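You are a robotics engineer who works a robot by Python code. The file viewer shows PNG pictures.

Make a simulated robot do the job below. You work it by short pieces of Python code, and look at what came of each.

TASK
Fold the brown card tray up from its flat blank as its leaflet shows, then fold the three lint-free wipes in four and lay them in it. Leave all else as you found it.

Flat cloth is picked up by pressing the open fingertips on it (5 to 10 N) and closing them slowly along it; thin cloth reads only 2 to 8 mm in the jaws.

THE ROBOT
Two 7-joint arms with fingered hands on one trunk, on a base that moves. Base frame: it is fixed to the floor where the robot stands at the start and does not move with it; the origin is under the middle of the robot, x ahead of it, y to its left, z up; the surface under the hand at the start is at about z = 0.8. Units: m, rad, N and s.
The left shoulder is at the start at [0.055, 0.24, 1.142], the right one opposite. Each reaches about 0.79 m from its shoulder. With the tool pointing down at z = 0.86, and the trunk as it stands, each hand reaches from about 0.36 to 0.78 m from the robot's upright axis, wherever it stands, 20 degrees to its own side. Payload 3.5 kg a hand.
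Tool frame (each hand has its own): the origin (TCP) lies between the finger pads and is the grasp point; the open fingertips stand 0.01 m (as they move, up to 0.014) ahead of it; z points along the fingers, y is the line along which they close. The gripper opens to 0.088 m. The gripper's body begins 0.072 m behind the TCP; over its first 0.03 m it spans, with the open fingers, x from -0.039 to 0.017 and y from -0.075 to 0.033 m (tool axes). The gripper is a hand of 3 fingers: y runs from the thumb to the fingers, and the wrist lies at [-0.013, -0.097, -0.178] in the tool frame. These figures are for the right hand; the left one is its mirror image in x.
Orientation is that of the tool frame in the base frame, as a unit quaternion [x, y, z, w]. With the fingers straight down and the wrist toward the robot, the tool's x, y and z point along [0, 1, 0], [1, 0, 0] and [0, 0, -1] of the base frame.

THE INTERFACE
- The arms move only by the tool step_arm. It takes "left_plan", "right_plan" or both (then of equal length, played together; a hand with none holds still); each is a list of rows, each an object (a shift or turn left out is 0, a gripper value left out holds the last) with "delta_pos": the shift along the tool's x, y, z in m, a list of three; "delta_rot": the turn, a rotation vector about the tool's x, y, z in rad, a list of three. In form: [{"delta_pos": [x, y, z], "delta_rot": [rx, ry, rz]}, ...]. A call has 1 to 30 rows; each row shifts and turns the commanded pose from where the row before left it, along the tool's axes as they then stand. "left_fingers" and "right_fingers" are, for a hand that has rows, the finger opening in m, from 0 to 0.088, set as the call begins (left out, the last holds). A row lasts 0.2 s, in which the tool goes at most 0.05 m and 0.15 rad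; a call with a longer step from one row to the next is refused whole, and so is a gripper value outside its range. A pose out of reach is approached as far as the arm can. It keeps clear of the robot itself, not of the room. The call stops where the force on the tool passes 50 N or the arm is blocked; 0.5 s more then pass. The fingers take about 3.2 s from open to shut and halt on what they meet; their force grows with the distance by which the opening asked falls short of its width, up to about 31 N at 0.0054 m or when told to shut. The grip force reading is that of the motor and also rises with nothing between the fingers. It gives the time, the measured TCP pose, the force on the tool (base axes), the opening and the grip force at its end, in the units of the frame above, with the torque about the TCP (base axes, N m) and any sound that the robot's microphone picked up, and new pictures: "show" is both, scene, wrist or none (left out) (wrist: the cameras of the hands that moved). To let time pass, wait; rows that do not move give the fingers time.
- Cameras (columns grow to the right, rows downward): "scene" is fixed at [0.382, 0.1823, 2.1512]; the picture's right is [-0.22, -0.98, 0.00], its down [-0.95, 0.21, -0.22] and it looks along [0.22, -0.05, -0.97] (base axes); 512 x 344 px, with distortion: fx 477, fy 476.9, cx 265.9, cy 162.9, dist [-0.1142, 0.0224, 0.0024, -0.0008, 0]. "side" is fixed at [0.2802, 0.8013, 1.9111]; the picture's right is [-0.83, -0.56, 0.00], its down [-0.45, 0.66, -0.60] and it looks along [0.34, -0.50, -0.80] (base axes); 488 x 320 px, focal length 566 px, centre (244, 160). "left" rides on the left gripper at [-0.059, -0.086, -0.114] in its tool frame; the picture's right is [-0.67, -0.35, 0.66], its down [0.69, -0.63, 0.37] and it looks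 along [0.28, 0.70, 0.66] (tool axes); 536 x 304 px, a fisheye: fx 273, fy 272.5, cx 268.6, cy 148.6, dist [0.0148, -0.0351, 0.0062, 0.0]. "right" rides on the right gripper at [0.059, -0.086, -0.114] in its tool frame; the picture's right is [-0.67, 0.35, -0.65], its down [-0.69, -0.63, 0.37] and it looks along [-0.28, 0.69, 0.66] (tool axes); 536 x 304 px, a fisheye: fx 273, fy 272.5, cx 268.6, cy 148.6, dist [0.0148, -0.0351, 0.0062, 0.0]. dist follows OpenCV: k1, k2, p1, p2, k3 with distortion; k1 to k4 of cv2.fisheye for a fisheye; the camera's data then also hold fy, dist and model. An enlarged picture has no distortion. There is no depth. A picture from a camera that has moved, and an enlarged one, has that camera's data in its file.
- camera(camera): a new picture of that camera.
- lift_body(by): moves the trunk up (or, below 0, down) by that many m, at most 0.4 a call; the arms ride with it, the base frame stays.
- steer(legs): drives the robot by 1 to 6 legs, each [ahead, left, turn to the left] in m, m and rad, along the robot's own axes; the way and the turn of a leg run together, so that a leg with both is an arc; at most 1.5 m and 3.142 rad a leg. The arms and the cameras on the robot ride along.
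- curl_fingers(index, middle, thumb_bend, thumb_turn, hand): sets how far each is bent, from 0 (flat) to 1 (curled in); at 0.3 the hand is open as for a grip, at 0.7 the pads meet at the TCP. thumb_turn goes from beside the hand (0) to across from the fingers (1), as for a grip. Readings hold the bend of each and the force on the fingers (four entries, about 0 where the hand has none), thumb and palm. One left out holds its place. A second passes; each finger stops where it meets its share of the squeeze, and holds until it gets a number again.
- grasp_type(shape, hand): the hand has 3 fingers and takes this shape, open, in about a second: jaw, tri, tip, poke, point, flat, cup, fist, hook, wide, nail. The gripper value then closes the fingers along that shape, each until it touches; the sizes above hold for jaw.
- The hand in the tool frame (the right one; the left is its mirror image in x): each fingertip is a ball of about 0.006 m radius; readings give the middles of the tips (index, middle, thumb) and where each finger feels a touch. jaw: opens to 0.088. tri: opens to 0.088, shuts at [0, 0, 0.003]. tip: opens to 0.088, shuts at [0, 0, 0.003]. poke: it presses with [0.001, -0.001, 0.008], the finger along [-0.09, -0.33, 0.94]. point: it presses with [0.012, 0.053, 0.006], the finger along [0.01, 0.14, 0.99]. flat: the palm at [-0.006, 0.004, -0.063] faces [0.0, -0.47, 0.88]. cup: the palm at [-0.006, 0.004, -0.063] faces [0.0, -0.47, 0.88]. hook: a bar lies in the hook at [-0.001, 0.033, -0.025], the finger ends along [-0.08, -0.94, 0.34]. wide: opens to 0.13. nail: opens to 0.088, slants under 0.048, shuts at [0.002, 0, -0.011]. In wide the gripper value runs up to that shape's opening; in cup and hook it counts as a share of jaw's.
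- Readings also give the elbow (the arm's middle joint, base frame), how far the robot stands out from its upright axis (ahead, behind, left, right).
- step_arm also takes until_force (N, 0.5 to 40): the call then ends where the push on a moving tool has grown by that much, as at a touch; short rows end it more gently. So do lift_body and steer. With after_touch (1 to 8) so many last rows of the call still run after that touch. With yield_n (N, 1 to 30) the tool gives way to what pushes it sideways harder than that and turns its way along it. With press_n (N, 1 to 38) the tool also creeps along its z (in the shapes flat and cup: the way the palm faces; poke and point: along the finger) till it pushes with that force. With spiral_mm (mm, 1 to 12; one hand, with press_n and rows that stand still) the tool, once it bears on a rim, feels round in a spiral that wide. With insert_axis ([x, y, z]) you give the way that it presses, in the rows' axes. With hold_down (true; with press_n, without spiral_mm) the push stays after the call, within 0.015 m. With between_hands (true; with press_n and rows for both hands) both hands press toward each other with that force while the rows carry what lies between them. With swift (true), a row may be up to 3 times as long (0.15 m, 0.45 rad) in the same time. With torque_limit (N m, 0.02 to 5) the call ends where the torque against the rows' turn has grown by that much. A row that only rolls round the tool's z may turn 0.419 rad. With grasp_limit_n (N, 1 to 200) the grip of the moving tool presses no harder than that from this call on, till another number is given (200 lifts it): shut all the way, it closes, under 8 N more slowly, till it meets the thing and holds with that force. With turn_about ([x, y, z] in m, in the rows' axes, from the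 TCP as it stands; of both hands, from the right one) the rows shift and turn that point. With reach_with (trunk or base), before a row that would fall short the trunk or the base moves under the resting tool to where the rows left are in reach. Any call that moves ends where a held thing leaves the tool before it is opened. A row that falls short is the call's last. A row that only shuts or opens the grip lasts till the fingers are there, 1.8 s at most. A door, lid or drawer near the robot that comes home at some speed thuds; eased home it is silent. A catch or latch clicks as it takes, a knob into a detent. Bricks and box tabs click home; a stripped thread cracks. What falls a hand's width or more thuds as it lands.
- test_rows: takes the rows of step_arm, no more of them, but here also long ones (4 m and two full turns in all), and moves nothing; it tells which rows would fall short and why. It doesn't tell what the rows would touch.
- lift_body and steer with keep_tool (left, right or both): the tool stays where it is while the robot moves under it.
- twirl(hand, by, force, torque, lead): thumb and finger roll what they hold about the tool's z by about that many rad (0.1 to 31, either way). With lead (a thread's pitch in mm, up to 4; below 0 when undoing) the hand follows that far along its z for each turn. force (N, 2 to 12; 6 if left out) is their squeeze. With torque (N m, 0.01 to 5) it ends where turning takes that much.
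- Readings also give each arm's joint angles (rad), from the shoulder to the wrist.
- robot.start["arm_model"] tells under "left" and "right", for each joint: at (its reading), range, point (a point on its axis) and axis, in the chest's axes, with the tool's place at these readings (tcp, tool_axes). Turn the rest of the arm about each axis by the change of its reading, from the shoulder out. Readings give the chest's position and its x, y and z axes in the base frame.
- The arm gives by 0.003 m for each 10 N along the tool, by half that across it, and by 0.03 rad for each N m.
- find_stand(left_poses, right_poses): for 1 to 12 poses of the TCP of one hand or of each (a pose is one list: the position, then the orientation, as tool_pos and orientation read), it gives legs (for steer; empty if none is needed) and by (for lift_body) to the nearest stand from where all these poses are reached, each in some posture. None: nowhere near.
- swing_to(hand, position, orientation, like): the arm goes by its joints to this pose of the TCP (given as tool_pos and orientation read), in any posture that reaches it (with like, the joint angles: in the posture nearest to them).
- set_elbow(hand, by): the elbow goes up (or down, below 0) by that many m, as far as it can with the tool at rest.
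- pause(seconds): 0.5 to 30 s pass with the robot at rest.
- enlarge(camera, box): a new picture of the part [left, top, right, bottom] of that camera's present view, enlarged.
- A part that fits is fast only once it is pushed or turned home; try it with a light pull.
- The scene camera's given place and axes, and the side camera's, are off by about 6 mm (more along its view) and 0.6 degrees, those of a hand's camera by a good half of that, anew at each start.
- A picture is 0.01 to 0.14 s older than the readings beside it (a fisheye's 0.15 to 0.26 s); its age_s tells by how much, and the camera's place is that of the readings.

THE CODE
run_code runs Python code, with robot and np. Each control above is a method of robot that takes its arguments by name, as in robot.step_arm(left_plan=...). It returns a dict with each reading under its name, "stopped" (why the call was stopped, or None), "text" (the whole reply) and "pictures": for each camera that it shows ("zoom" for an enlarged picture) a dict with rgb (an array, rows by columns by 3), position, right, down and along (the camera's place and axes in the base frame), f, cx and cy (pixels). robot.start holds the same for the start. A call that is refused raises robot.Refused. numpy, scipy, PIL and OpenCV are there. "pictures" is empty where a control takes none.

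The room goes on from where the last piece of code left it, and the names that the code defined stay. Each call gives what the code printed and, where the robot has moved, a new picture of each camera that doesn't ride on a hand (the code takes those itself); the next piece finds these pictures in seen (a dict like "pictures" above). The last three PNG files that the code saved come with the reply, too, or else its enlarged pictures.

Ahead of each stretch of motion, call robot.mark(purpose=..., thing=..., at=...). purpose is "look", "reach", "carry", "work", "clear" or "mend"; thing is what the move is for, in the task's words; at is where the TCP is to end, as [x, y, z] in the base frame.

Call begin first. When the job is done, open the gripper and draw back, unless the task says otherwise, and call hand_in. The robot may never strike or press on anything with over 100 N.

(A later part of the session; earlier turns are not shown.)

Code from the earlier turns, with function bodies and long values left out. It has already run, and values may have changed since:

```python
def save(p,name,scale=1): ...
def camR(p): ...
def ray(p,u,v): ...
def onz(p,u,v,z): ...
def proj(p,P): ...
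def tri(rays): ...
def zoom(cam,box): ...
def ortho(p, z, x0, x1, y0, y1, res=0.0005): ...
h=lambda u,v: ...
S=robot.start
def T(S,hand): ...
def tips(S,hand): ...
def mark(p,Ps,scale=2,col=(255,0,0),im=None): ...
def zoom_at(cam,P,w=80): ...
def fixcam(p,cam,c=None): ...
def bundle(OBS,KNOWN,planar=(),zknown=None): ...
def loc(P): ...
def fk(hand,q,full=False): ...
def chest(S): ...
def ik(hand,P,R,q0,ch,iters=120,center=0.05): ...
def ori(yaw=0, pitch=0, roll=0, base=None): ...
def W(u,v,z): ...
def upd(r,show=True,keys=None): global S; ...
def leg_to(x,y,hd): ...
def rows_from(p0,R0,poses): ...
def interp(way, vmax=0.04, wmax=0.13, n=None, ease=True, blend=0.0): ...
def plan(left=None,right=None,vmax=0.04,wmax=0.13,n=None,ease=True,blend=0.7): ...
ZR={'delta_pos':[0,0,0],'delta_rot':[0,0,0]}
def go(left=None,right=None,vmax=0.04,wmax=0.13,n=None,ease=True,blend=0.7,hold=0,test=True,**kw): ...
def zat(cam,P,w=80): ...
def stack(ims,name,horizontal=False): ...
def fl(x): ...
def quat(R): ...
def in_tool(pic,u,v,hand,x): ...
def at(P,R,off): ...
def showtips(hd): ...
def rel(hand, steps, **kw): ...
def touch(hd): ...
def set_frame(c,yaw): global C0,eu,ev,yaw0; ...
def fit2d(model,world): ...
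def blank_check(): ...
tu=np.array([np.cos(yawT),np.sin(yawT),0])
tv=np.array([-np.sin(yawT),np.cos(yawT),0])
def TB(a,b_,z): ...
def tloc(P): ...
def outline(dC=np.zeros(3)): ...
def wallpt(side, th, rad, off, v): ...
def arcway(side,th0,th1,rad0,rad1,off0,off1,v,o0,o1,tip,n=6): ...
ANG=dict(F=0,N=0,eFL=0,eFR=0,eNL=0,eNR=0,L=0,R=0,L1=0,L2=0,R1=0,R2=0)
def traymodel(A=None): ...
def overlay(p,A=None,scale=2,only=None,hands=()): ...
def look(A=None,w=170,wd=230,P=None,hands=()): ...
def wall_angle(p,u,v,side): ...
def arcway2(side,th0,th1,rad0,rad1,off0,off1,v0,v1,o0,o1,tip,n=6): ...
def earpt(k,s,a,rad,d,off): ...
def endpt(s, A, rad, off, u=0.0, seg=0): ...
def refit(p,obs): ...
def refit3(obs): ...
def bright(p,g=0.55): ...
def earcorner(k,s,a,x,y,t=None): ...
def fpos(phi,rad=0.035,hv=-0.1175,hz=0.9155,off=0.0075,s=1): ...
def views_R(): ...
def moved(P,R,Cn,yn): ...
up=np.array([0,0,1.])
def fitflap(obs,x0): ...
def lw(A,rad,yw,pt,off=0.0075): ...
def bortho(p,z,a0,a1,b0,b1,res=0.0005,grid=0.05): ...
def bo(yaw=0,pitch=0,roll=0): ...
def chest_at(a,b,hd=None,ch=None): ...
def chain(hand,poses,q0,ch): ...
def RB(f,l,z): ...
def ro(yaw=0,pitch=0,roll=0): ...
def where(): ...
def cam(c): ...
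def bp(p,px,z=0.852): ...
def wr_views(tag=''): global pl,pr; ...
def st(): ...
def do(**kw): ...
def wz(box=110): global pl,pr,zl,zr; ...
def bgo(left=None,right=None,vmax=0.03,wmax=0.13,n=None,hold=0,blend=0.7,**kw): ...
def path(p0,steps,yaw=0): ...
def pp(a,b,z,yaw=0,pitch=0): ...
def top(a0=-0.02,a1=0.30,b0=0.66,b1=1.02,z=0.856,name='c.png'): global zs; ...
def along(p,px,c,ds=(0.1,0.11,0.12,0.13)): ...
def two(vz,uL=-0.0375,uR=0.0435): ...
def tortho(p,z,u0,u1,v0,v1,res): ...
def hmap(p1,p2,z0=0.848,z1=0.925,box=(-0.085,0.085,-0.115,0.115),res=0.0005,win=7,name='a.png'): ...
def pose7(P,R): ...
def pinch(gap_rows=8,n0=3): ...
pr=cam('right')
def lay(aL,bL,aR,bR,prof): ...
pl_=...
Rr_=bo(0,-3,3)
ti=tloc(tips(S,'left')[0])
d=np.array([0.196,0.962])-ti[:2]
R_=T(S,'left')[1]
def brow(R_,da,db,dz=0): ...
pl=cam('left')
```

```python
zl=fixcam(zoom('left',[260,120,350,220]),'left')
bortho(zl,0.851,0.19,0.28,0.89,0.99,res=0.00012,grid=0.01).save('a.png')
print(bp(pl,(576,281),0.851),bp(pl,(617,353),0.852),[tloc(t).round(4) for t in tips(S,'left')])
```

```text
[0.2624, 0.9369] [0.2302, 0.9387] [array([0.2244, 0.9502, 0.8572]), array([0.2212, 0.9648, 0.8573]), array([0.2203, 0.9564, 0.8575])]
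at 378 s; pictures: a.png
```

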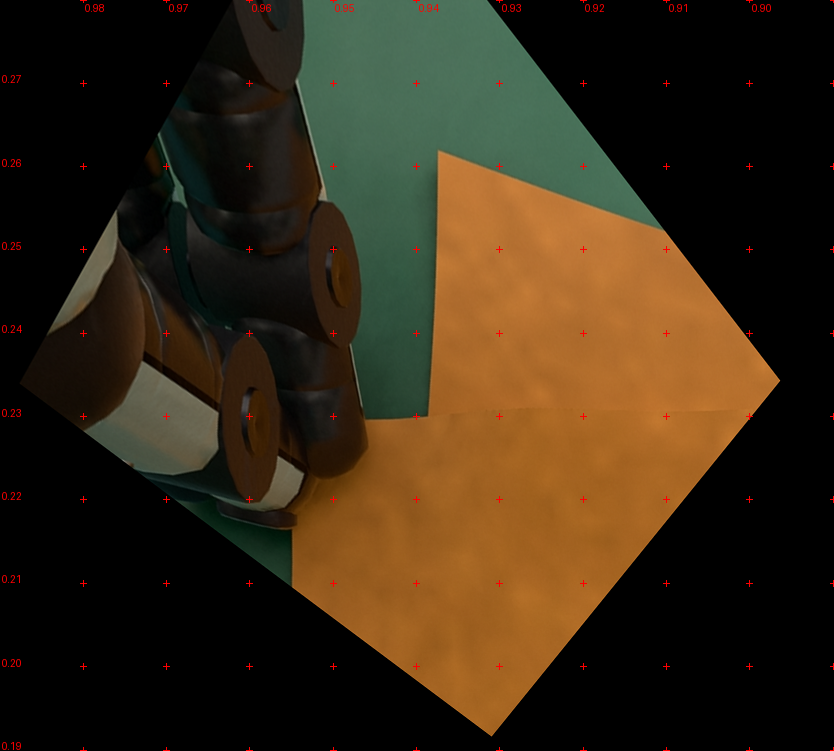

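```python
Rr_=bo(-18.3,0,2)
p,R_=T(S,'left')
robot.mark(purpose='mend',thing='top corner of the orange wipe',at=fl(TB(0.251,0.939,0.861)))
do(left_plan=[brow(R_,0,0,0.008),brow(R_,0,0,0.005)])
bgo(left=[(TB(0.239,0.943,0.872),Rr_),(TB(0.239,0.943,0.8635),Rr_)],n=6,left_fingers=0.025,blend=0.2)
t_=[tloc(t) for t in tips(S,'left')]; print([t.round(4) for t in t_])
d=((np.array([0.255,0.9325])-t_[0][:2])+(np.array([0.221,0.949])-t_[2][:2]))/2; R_=T(S,'left')[1]
do(left_plan=[brow(R_,d[0],d[1],-0.001)]+[ZR]*3,press_n=7)
print([tloc(t).round(4) for t in tips(S,'left')])
do(left_plan=[{'delta_pos':[0,0.0026,0]}]*4+[ZR]*2,press_n=7,left_fingers=0.003)
print([tloc(t).round(4) for t in tips(S,'left')])
pl=cam('left'); save(pl,'a.png',2); top(0.02,0.32,0.66,1.02,z=0.853)
```

```text
t=379.2  []
  left [0.2231 0.956  0.8706] F [-1.8, -0.2, 0.3] gap 0.0 grip 10.1 ff [0.1, 0.0, 0.0, 0.0, 0.1, 0.0] tips [[-0.0056, 0.003, 0.0023], [0.0086, -0.0014, 0.0029], [-0.0003, -0.0015, 0.0021]]
  right [0.0999 0.7219 0.9303] F [-1.6, -1.2, -1.2] gap 0.0238 grip 0.1 ff [0.1, 0.0, 0.1, 0.0, 0.1, 0.0] tips [[0.0047, 0.018, 0.0032], [-0.0095, 0.0184, 0.0028], [-0.0006, -0.0187, 0.0017]]
t=380.9  []
  left [0.2386 0.9435 0.8633] F [-2.0, 0.0, -1.1] gap 0.0239 grip 0.0 ff [0.1, 0.0, 0.0, 0.0, 0.0, 0.0] tips [[-0.0045, 0.0181, 0.0034], [0.0093, 0.0187, 0.0032], [0.0004, -0.0188, 0.0032]]
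  right [0.1002 0.722  0.9301] F [-1.7, -1.2, -1.2] gap 0.0238 grip 0.0 ff [0.1, 0.0, 0.0, 0.0, 0.0, 0.0] tips [[0.0047, 0.018, 0.0032], [-0.0095, 0.0184, 0.0028], [-0.0006, -0.0187, 0.0017]]
[array([0.2544, 0.9337, 0.8597]), array([0.2592, 0.9466, 0.8604]), array([0.2208, 0.9498, 0.8602])]
t=382.2  []
  left [0.2393 0.9423 0.8603] F [-2.1, 1.3, 7.7] gap 0.0252 grip 0.0 ff [0.3, 0.0, 0.1, 0.0, 0.2, 0.0] tips [[-0.0045, 0.0181, 0.0034], [0.0093, 0.0187, 0.0032], [-0.0001, -0.0193, 0.0028]]
  right [0.0996 0.7219 0.9302] F [-1.8, -1.3, -1.2] gap 0.0238 grip 0.2 ff [0.0, 0.0, 0.0, 0.0, 0.0, 0.1] tips [[0.0047, 0.018, 0.0032], [-0.0095, 0.0184, 0.0028], [-0.0006, -0.0187, 0.0017]]
[array([0.2552, 0.9325, 0.8567]), array([0.26  , 0.9454, 0.8574]), array([0.221 , 0.9483, 0.8575])]
t=383.9  []
  left [0.2489 0.9391 0.8599] F [-2.2, -0.3, 6.1] gap 0.0028 grip 3.4 ff [0.5, 0.1, 0.0, 0.0, 0.0, 0.1] tips [[-0.0058, 0.005, 0.0032], [0.0087, 0.0034, 0.0006], [0.0001, -0.0057, 0.0008]]
  right [0.0995 0.7218 0.9304] F [-1.8, -1.3, -1.1] gap 0.0238 grip 0.1 ff [0.0, 0.0, 0.0, 0.0, 0.0, 0.0] tips [[0.0047, 0.018, 0.0032], [-0.0095, 0.0184, 0.0028], [-0.0006, -0.0187, 0.0017]]
[array([0.2519, 0.9322, 0.8565]), array([0.2548, 0.9464, 0.8596]), array([0.2435, 0.941 , 0.8591])]
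at 384 s; pictures: scene, side, a.png, c.png
```

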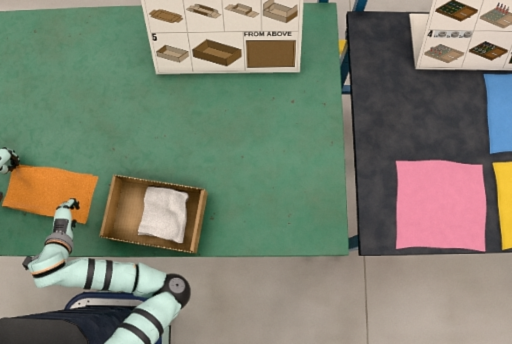

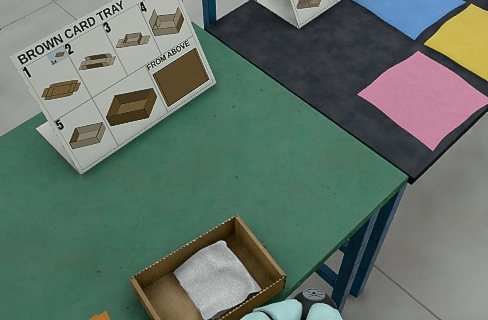

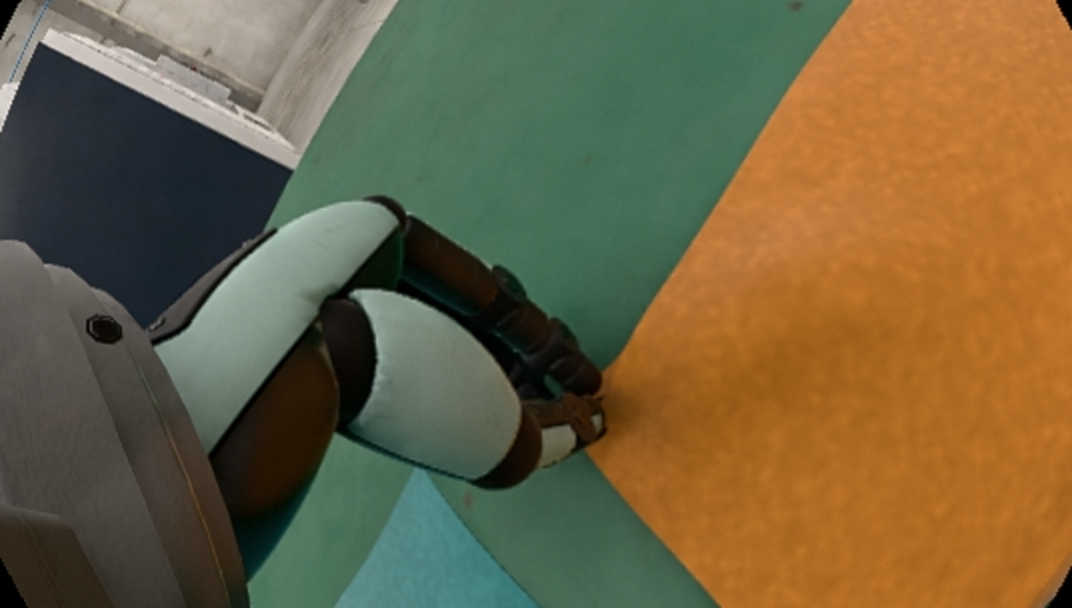

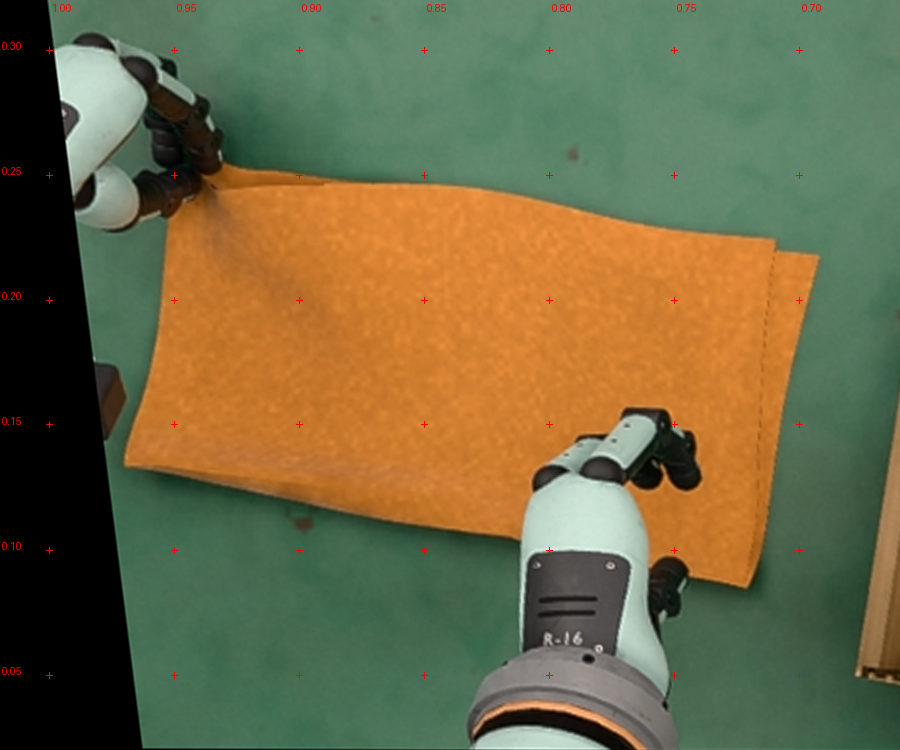

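```python
p,R_=T(S,'left')
do(left_plan=[brow(R_,0,0,0.003),ZR,brow(R_,0,0,0.01),brow(R_,-0.004,-0.004,0.015)],left_fingers=0.014)
pl=cam('left'); pr=cam('right'); save(pl,'a.png',2); save(bright(fixcam(zoom('right',[0,0,200,170]),'right'),0.8),'b.png',2); top(0.02,0.32,0.66,1.02,z=0.853)
```

```text
t=385.2  []
  left [0.2453 0.9355 0.8853] F [0.3, -0.6, 0.1] gap 0.0144 grip 0.0 ff [0.0, 0.1, 0.0, 0.0, 0.0, 0.1] tips [[-0.0052, 0.0129, 0.0029], [0.0092, 0.0131, 0.0029], [0.0004, -0.0144, 0.0018]]
  right [0.0999 0.7219 0.9302] F [-1.0, -1.1, -0.6] gap 0.0238 grip 0.1 ff [0.0, 0.1, 0.0, 0.0, 0.1, 0.0] tips [[0.0047, 0.018, 0.0032], [-0.0095, 0.0184, 0.0028], [-0.0006, -0.0187, 0.0017]]
at 385 s; pictures: scene, side, a.png, b.png, c.png
```

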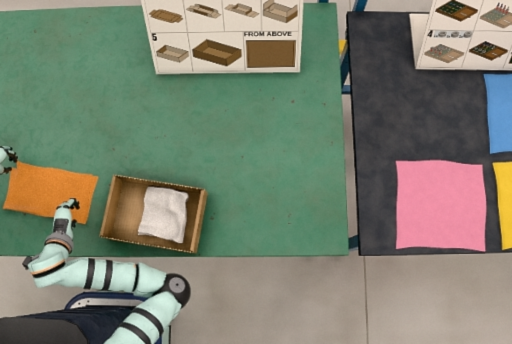

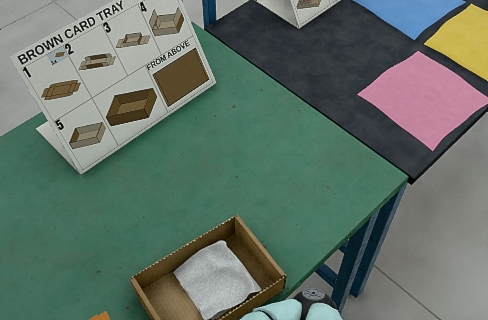

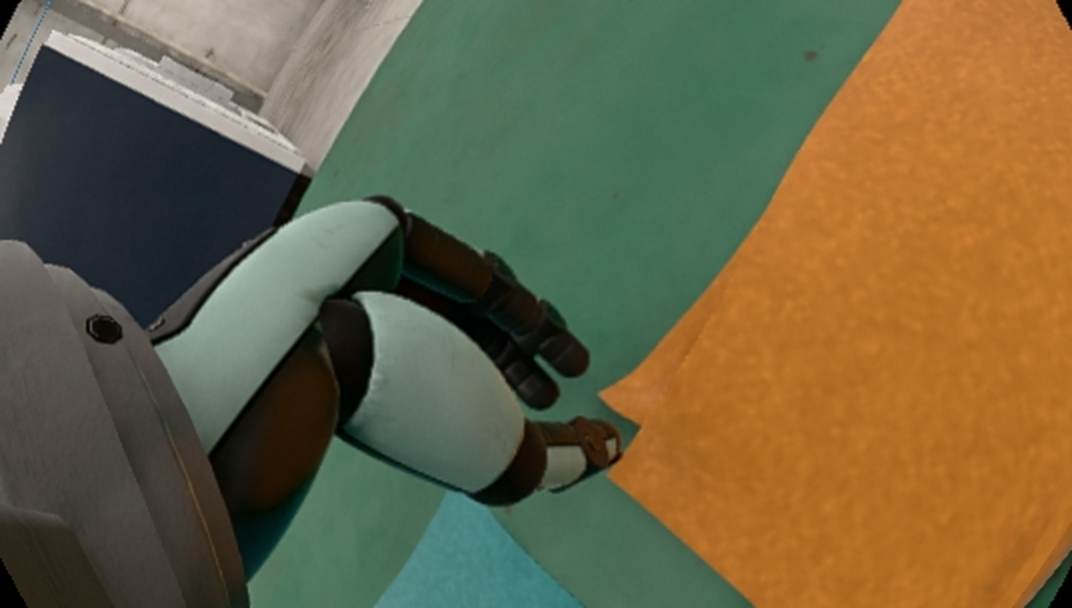

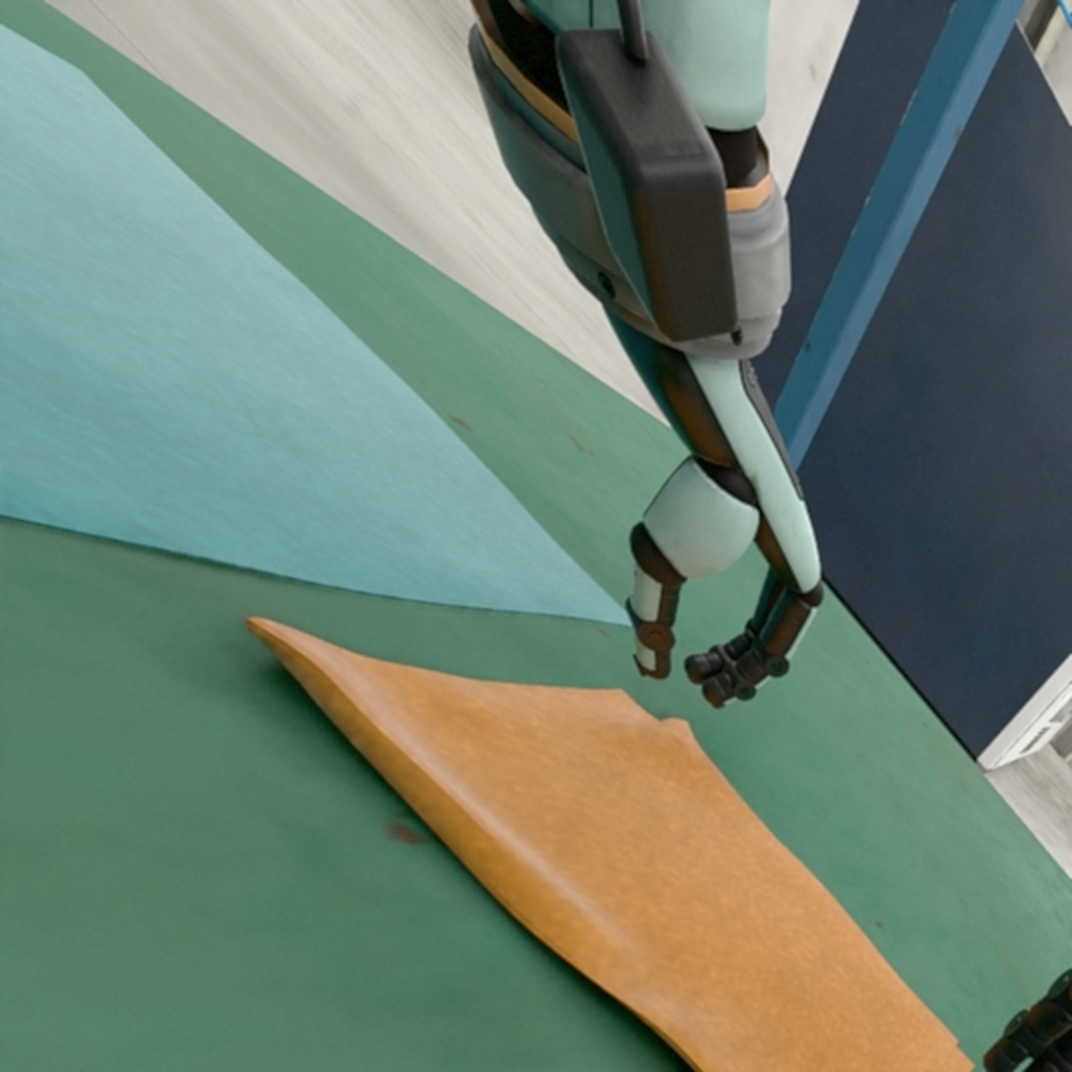

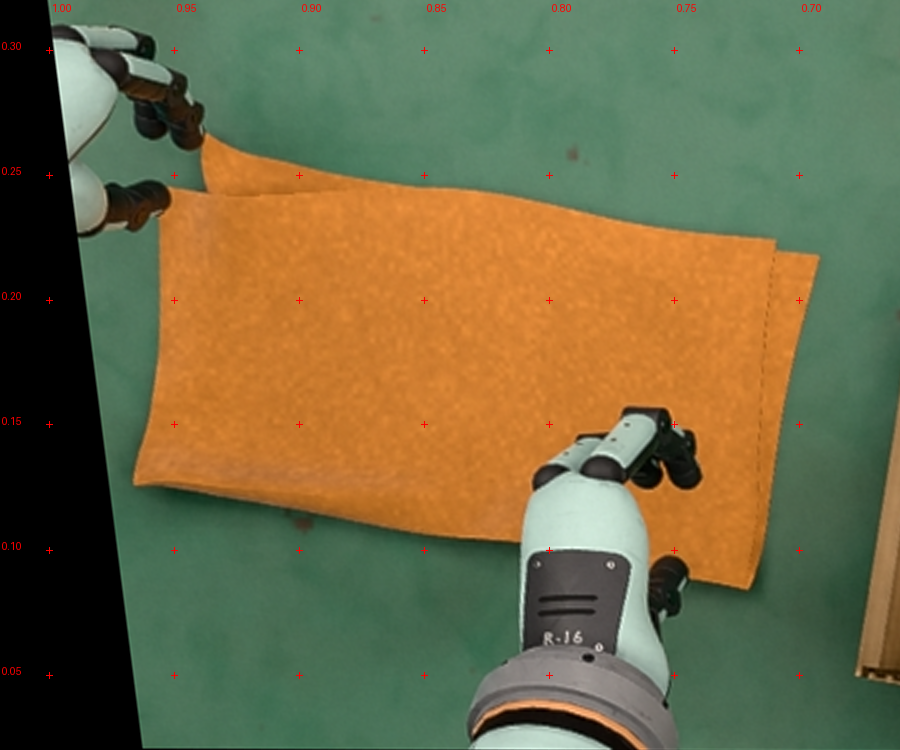

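```python
yw=-9.5
wl=[pp(0.20,0.925,0.915,-50),pp(0.125,0.87,0.905,-90+yw),pp(0.122,0.850,0.888,-90+yw),pp(0.122,0.850,0.8635,-90+yw)]
wr=[pp(0.14,0.74,0.925,35),pp(0.212,0.815,0.905,90+yw),pp(0.217,0.837,0.888,90+yw),pp(0.217,0.837,0.8635,90+yw)]
def sync(wl,wr,ns):
    # same number of rows per segment for both hands
    out={}
    for hd,w in (('left',wl),('right',wr)):
        way=[T(S,hd)]+w; poses=[]
        for i,n in enumerate(ns): poses+=interp(way[i:i+2],n=n,ease=False)
        P=np.array([way[0][0]]+[p for p,R in poses]); Q=P.copy(); Q[1:-1]=0.25*P[:-2]+0.5*P[1:-1]+0.25*P[2:]
        out[hd+'_plan']=rows_from(*way[0],[(q,R) for q,(p,R) in zip(Q[1:],poses)])
    return out
pl_=sync(wl,wr,[5,7,2,2]); print(robot.test_rows(**pl_)['text'])
robot.mark(purpose='reach',thing='midline of the half-folded orange wipe',at=fl(wl[-1][0]))
do(**pl_,left_fingers=0.033,right_fingers=0.033)
robot.mark(purpose='work',thing='second fold of the orange wipe',at=fl(TB(0.122,0.85,1.0)))
pinch(7)
top(0.02,0.32,0.66,1.02,z=0.853)
bgo(left=[pp(0.122,0.847,1.005,-90+yw)],right=[pp(0.217,0.840,1.005,90+yw)],vmax=0.025)
wr_views()
```

```text
every row is in reach
left fingertips at the last pose, as now bent (base frame): [[0.67, 0.761, 0.861], [0.683, 0.756, 0.861], [0.684, 0.784, 0.862]]
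right fingertips at the last pose, as now bent (base frame): [[0.772, 0.757, 0.859], [0.785, 0.752, 0.859], [0.763, 0.721, 0.861]]
t=389.5  []
  left [0.1219 0.8492 0.8641] F [0.3, 0.3, 0.6] gap 0.032 grip 0.0 ff [0.0, 0.1, 0.0, 0.0, 0.0, 0.1] tips [[-0.0058, 0.0229, 0.0033], [0.0093, 0.0215, 0.0028], [-0.0003, -0.0236, 0.002]]
  right [0.2177 0.8366 0.8619] F [-1.6, -0.2, -1.8] gap 0.032 grip 0.1 ff [0.1, 0.0, 0.0, 0.0, 0.0, 0.0] tips [[0.0049, 0.0224, 0.0031], [-0.0094, 0.0241, 0.0028], [-0.0004, -0.0227, 0.0017]]
t=390.5  []
  left [0.1217 0.8491 0.8607] F [0.3, 1.1, 6.2] gap 0.0323 grip 0.1 ff [0.0, 0.0, 0.1, 0.0, 0.1, 0.1] tips [[-0.0048, 0.0215, 0.0031], [0.0093, 0.0215, 0.0028], [-0.0003, -0.0236, 0.002]]
  right [0.2172 0.837  0.8603] F [-0.1, -0.9, 7.6] gap 0.0334 grip 0.0 ff [0.0, 0.0, 0.0, 0.1, 0.0, 0.1] tips [[0.0049, 0.0224, 0.0031], [-0.0092, 0.0219, 0.0028], [-0.0004, -0.0227, 0.0017]]
t=394.1  []
  left [0.1221 0.8491 0.8621] F [1.5, 1.4, 6.1] gap 0.0 grip 14.4 ff [0.0, 0.0, 0.0, 0.1, 0.0, 0.1] tips [[-0.0049, 0.0032, 0.0041], [0.0096, 0.0036, 0.0043], [0.001, -0.0088, 0.0033]]
  right [0.217  0.8368 0.8612] F [-2.2, -0.1, 6.0] gap 0.0 grip 15.1 ff [0.1, 0.1, 0.0, 0.0, 0.1, 0.0] tips [[0.006, 0.0043, 0.0039], [-0.0092, 0.0038, 0.0043], [0.0004, -0.009, 0.0033]]
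t=396.1  []
  left [0.122  0.8475 1.0031] F [-0.6, 0.1, -0.4] gap 0.0 grip 14.7 ff [0.0, 0.0, 0.0, 0.0, 0.1, 0.0] tips [[-0.0049, 0.0032, 0.0041], [0.0096, 0.0036, 0.0043], [0.001, -0.0088, 0.0033]]
  right [0.2178 0.8394 1.0013] F [0.6, -2.0, -3.9] gap 0.0 grip 14.9 ff [0.0, 0.0, 0.1, 0.1, 0.0, 0.0] tips [[0.0061, 0.0026, 0.0039], [-0.0092, 0.0038, 0.0043], [0.0004, -0.009, 0.0033]]
at 396 s; pictures: scene, side, c.png, a.png, b.png
```

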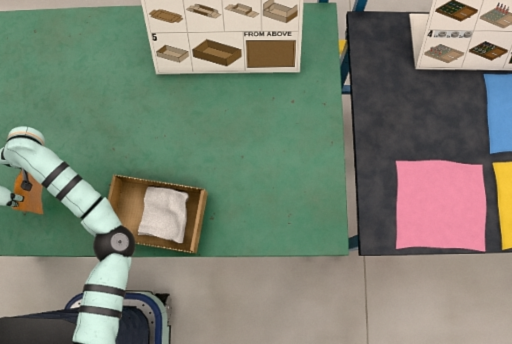

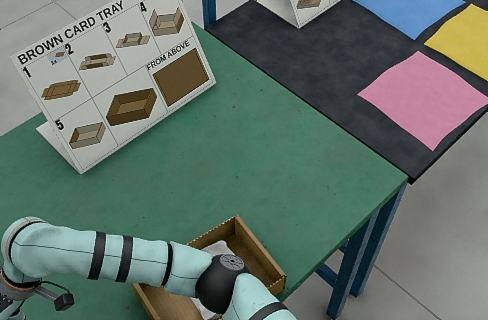

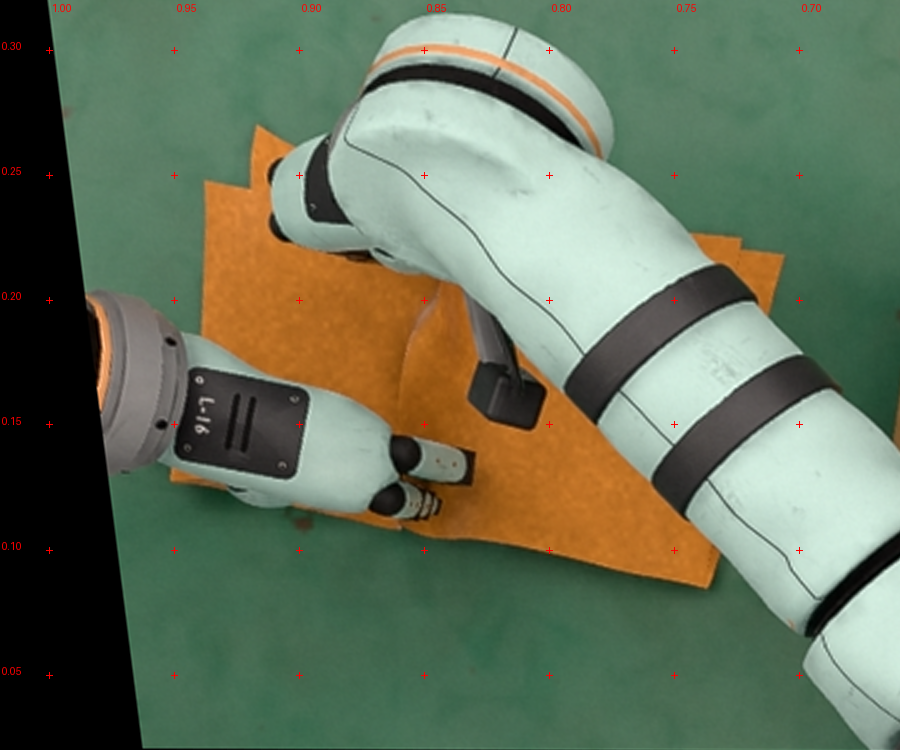

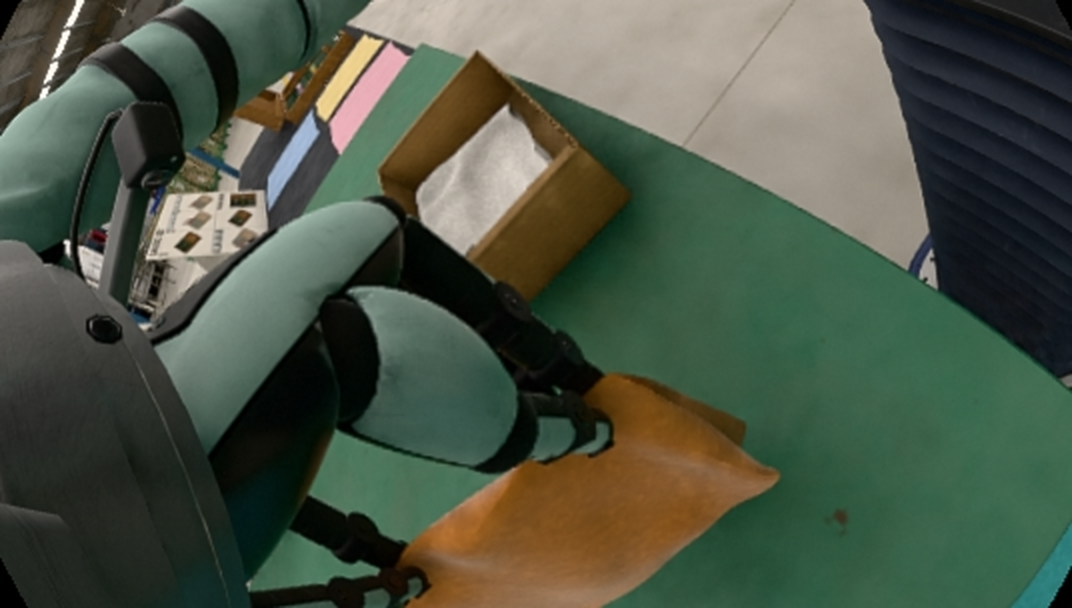

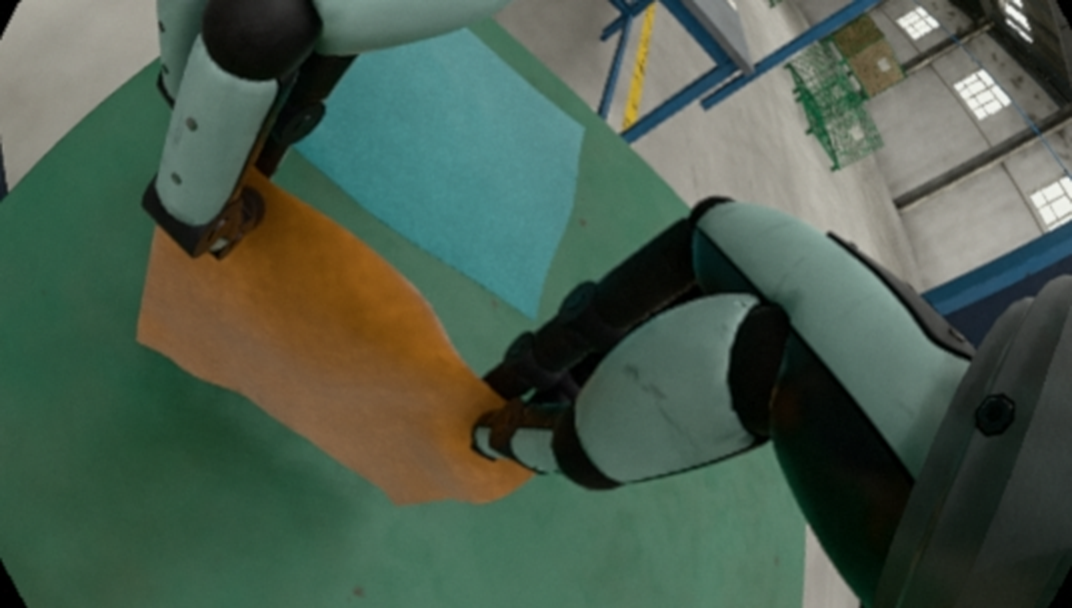

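```python
zs=zat('scene',TB(0.17,0.83,0.94),130); save(zs,'c.png',2)
pL=T(S,'left')[0]; pR=T(S,'right')[0]
d=(W(-0.055,0.097,0)+W(0.041,0.103,0)-pL-pR)/2; print(d[:2]@tu[:2],d[:2]@tv[:2])
x,y,hd=S['robot x, y, heading']
robot.mark(purpose='carry',thing='folded orange wipe into the tray',at=fl(W(-0.055,-0.028,0.893)))
r=upd(robot.steer(legs=[leg_to(x+d[0],y+d[1],hd)]),show=False); print(r['stopped']); where()
pl=cam('left'); pr=cam('right'); overlay(pl,ANG).save('a.png'); overlay(pr,ANG).save('b.png')
print(loc(T(S,'left')[0]),loc(T(S,'right')[0]))
```

```text
-0.05468423165123003 -0.22618904712427756
None
robot [-0.409  0.59   0.   ] 0.0 L [0.0664 0.6076 1.0031] R [0.1624 0.6009 1.0017]
[-0.0539  0.0834  1.0031] [0.042  0.0907 1.0017]
at 400 s; pictures: scene, side, c.png, a.png, b.png
```

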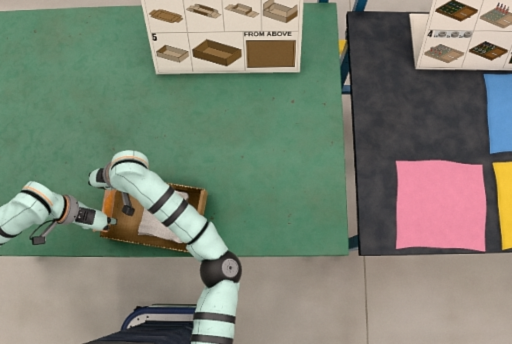

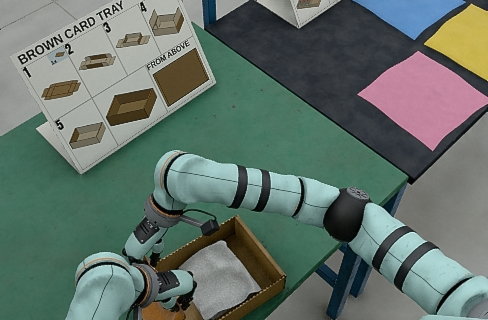

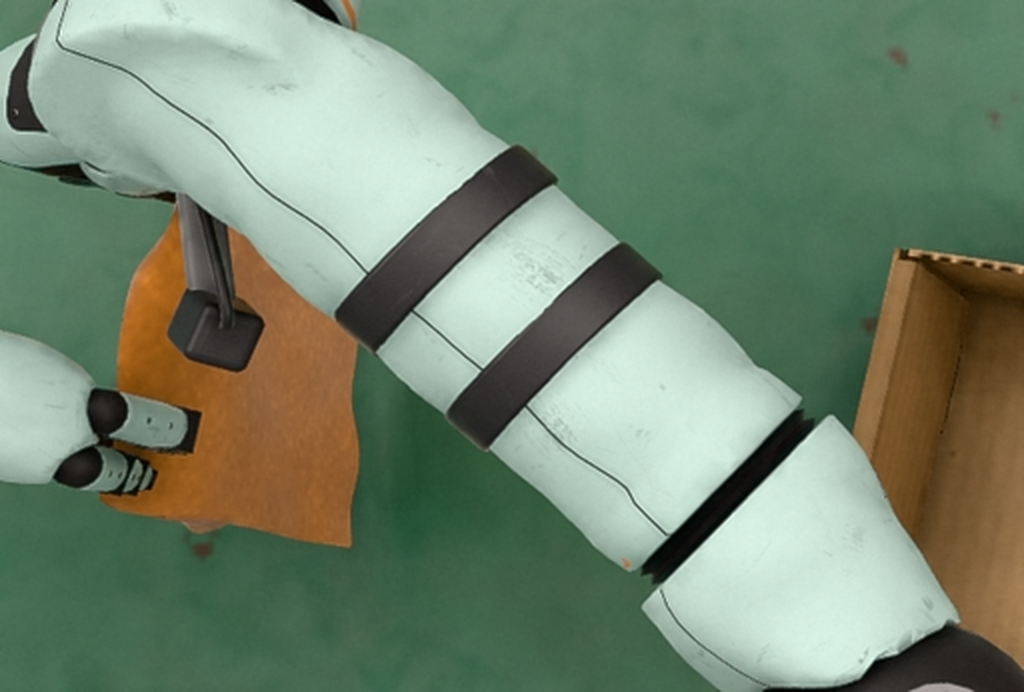

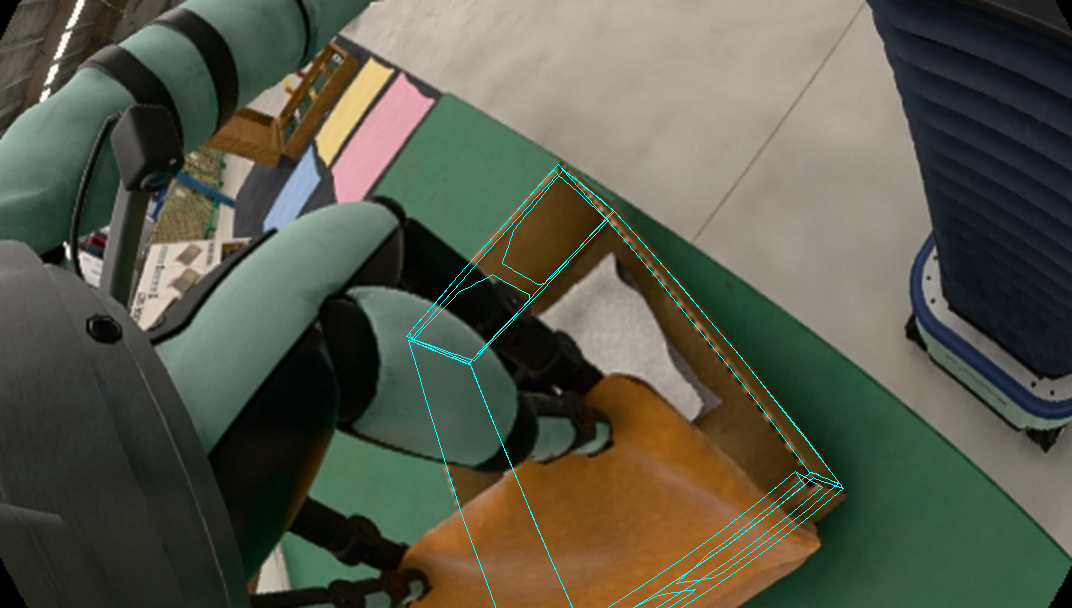

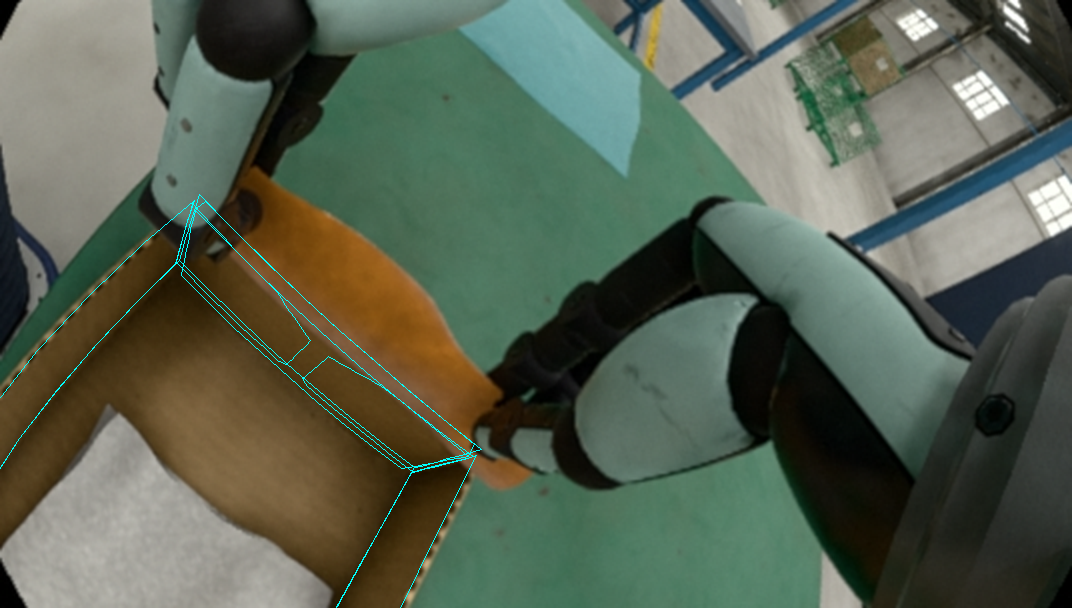

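```python
vz=[(0.055,0.99,0),(0.025,0.962,0),(-0.005,0.932,0.003),(-0.026,0.907,0.007),(-0.040,0.893,0.010)]
wl=[(W(-0.0545,v-0.003,z),ori(-90)) for v,z,dz in vz]; wr=[(W(0.0415,v+0.003,z+dz),ori(90)) for v,z,dz in vz]
bgo(left=wl,right=wr,vmax=0.016,wmax=0.05)
wr_views(); save(zat('scene',W(0,0,0.88),150),'c.png',2)
```

```text
t=403.0  []
  left [0.0477 0.4832 0.8928] F [-0.3, 0.9, 1.0] gap 0.0 grip 15.1 ff [0.0, 0.0, 0.0, 0.0, 0.1, 0.1] tips [[-0.0049, 0.0032, 0.0041], [0.0096, 0.0036, 0.0043], [0.001, -0.0088, 0.0033]]
  right [0.143  0.4752 0.9028] F [-0.5, -0.5, -1.4] gap 0.0 grip 15.1 ff [0.1, 0.0, 0.0, 0.0, 0.1, 0.0] tips [[0.0061, 0.0026, 0.0039], [-0.0092, 0.0038, 0.0043], [0.0004, -0.009, 0.0033]]
at 403 s; pictures: scene, side, a.png, b.png, c.png
```

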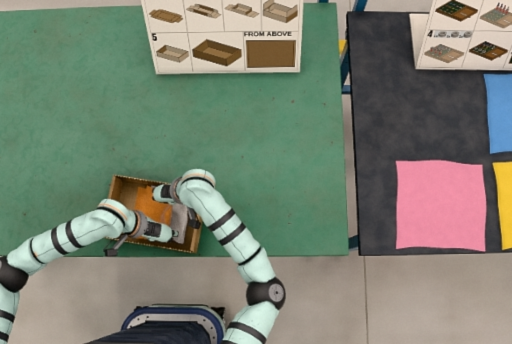

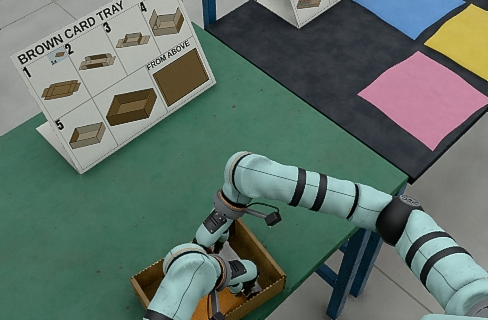

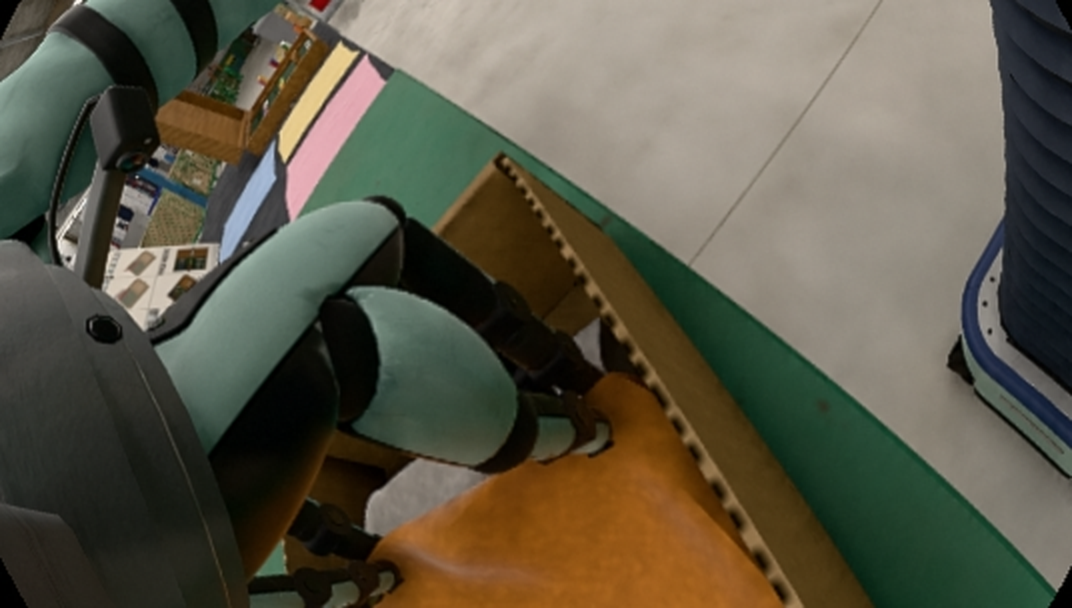

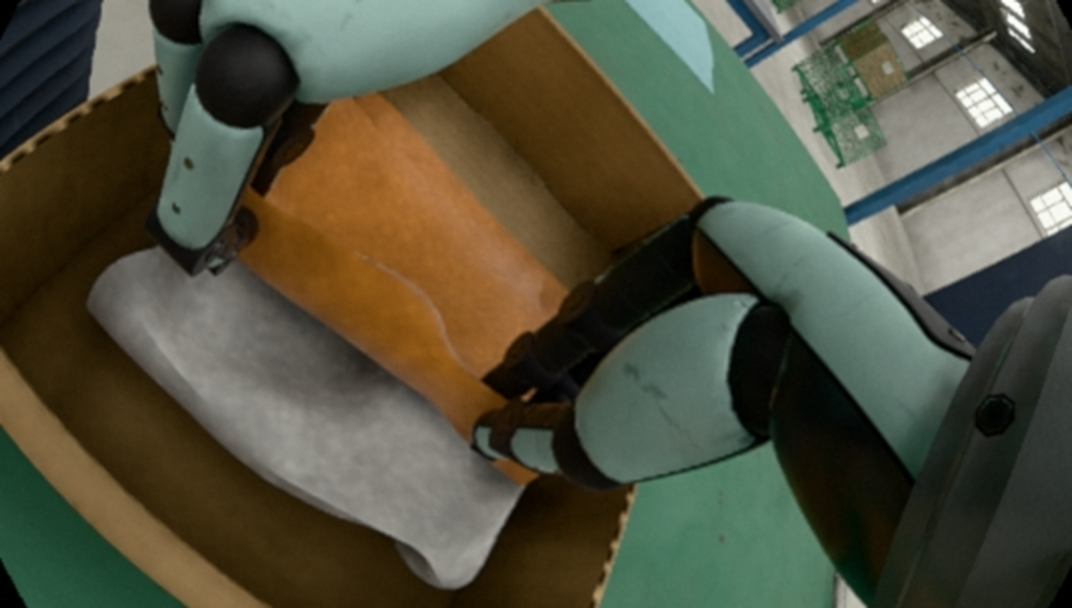

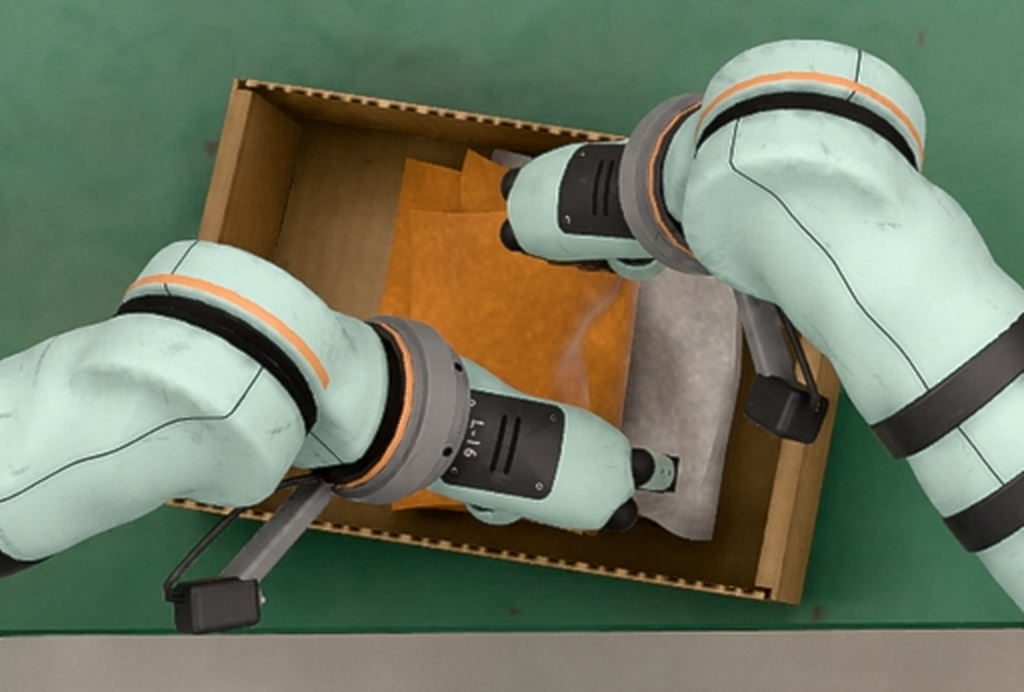

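```python
robot.mark(purpose='clear',thing='folded orange wipe',at=fl(W(-0.03,0.02,0.99)))
pl_=plan([(W(-0.0545,-0.045,0.94),ori(-90)),(W(-0.03,0.08,1.0),ori(-55))],[(W(0.0415,-0.037,0.945),ori(90)),(W(0.06,-0.10,1.0),ori(60))],vmax=0.03)
for k in pl_: pl_[k]=[ZR]*4+pl_[k]
print(robot.test_rows(**pl_)['text'][:300])
do(**pl_,left_fingers=0.026,right_fingers=0.026)
wr_views(); save(zat('scene',W(0,0,0.88),140),'c.png',2)
```

```text
every row is in reach
left fingertips at the last pose, as now bent (base frame): [[0.591, 0.532, 0.996], [0.605, 0.534, 0.996], [0.594, 0.545, 0.996]]
right fingertips at the last pose, as now bent (base frame): [[0.616, 0.342, 0.996], [0.626, 0.33, 0.996], [0.611, 0.33, 0.997]]
t=406.5  []
  left [0.0893 0.6012 0.9996] F [-0.3, 0.2, -0.5] gap 0.0263 grip 0.1 ff [0.1, 0.1, 0.0, 0.0, 0.1, 0.0] tips [[-0.0046, 0.0193, 0.0025], [0.0095, 0.0186, 0.0028], [0.0002, -0.0186, 0.0013]]
  right [0.1537 0.41   0.9999] F [-1.5, 0.4, -1.5] gap 0.0257 grip 0.2 ff [0.1, 0.1, 0.0, 0.0, 0.0, 0.0] tips [[0.0046, 0.0187, 0.0031], [-0.0091, 0.0191, 0.0027], [-0.0002, -0.0204, 0.0028]]
at 406 s; pictures: scene, side, a.png, b.png, c.png
```

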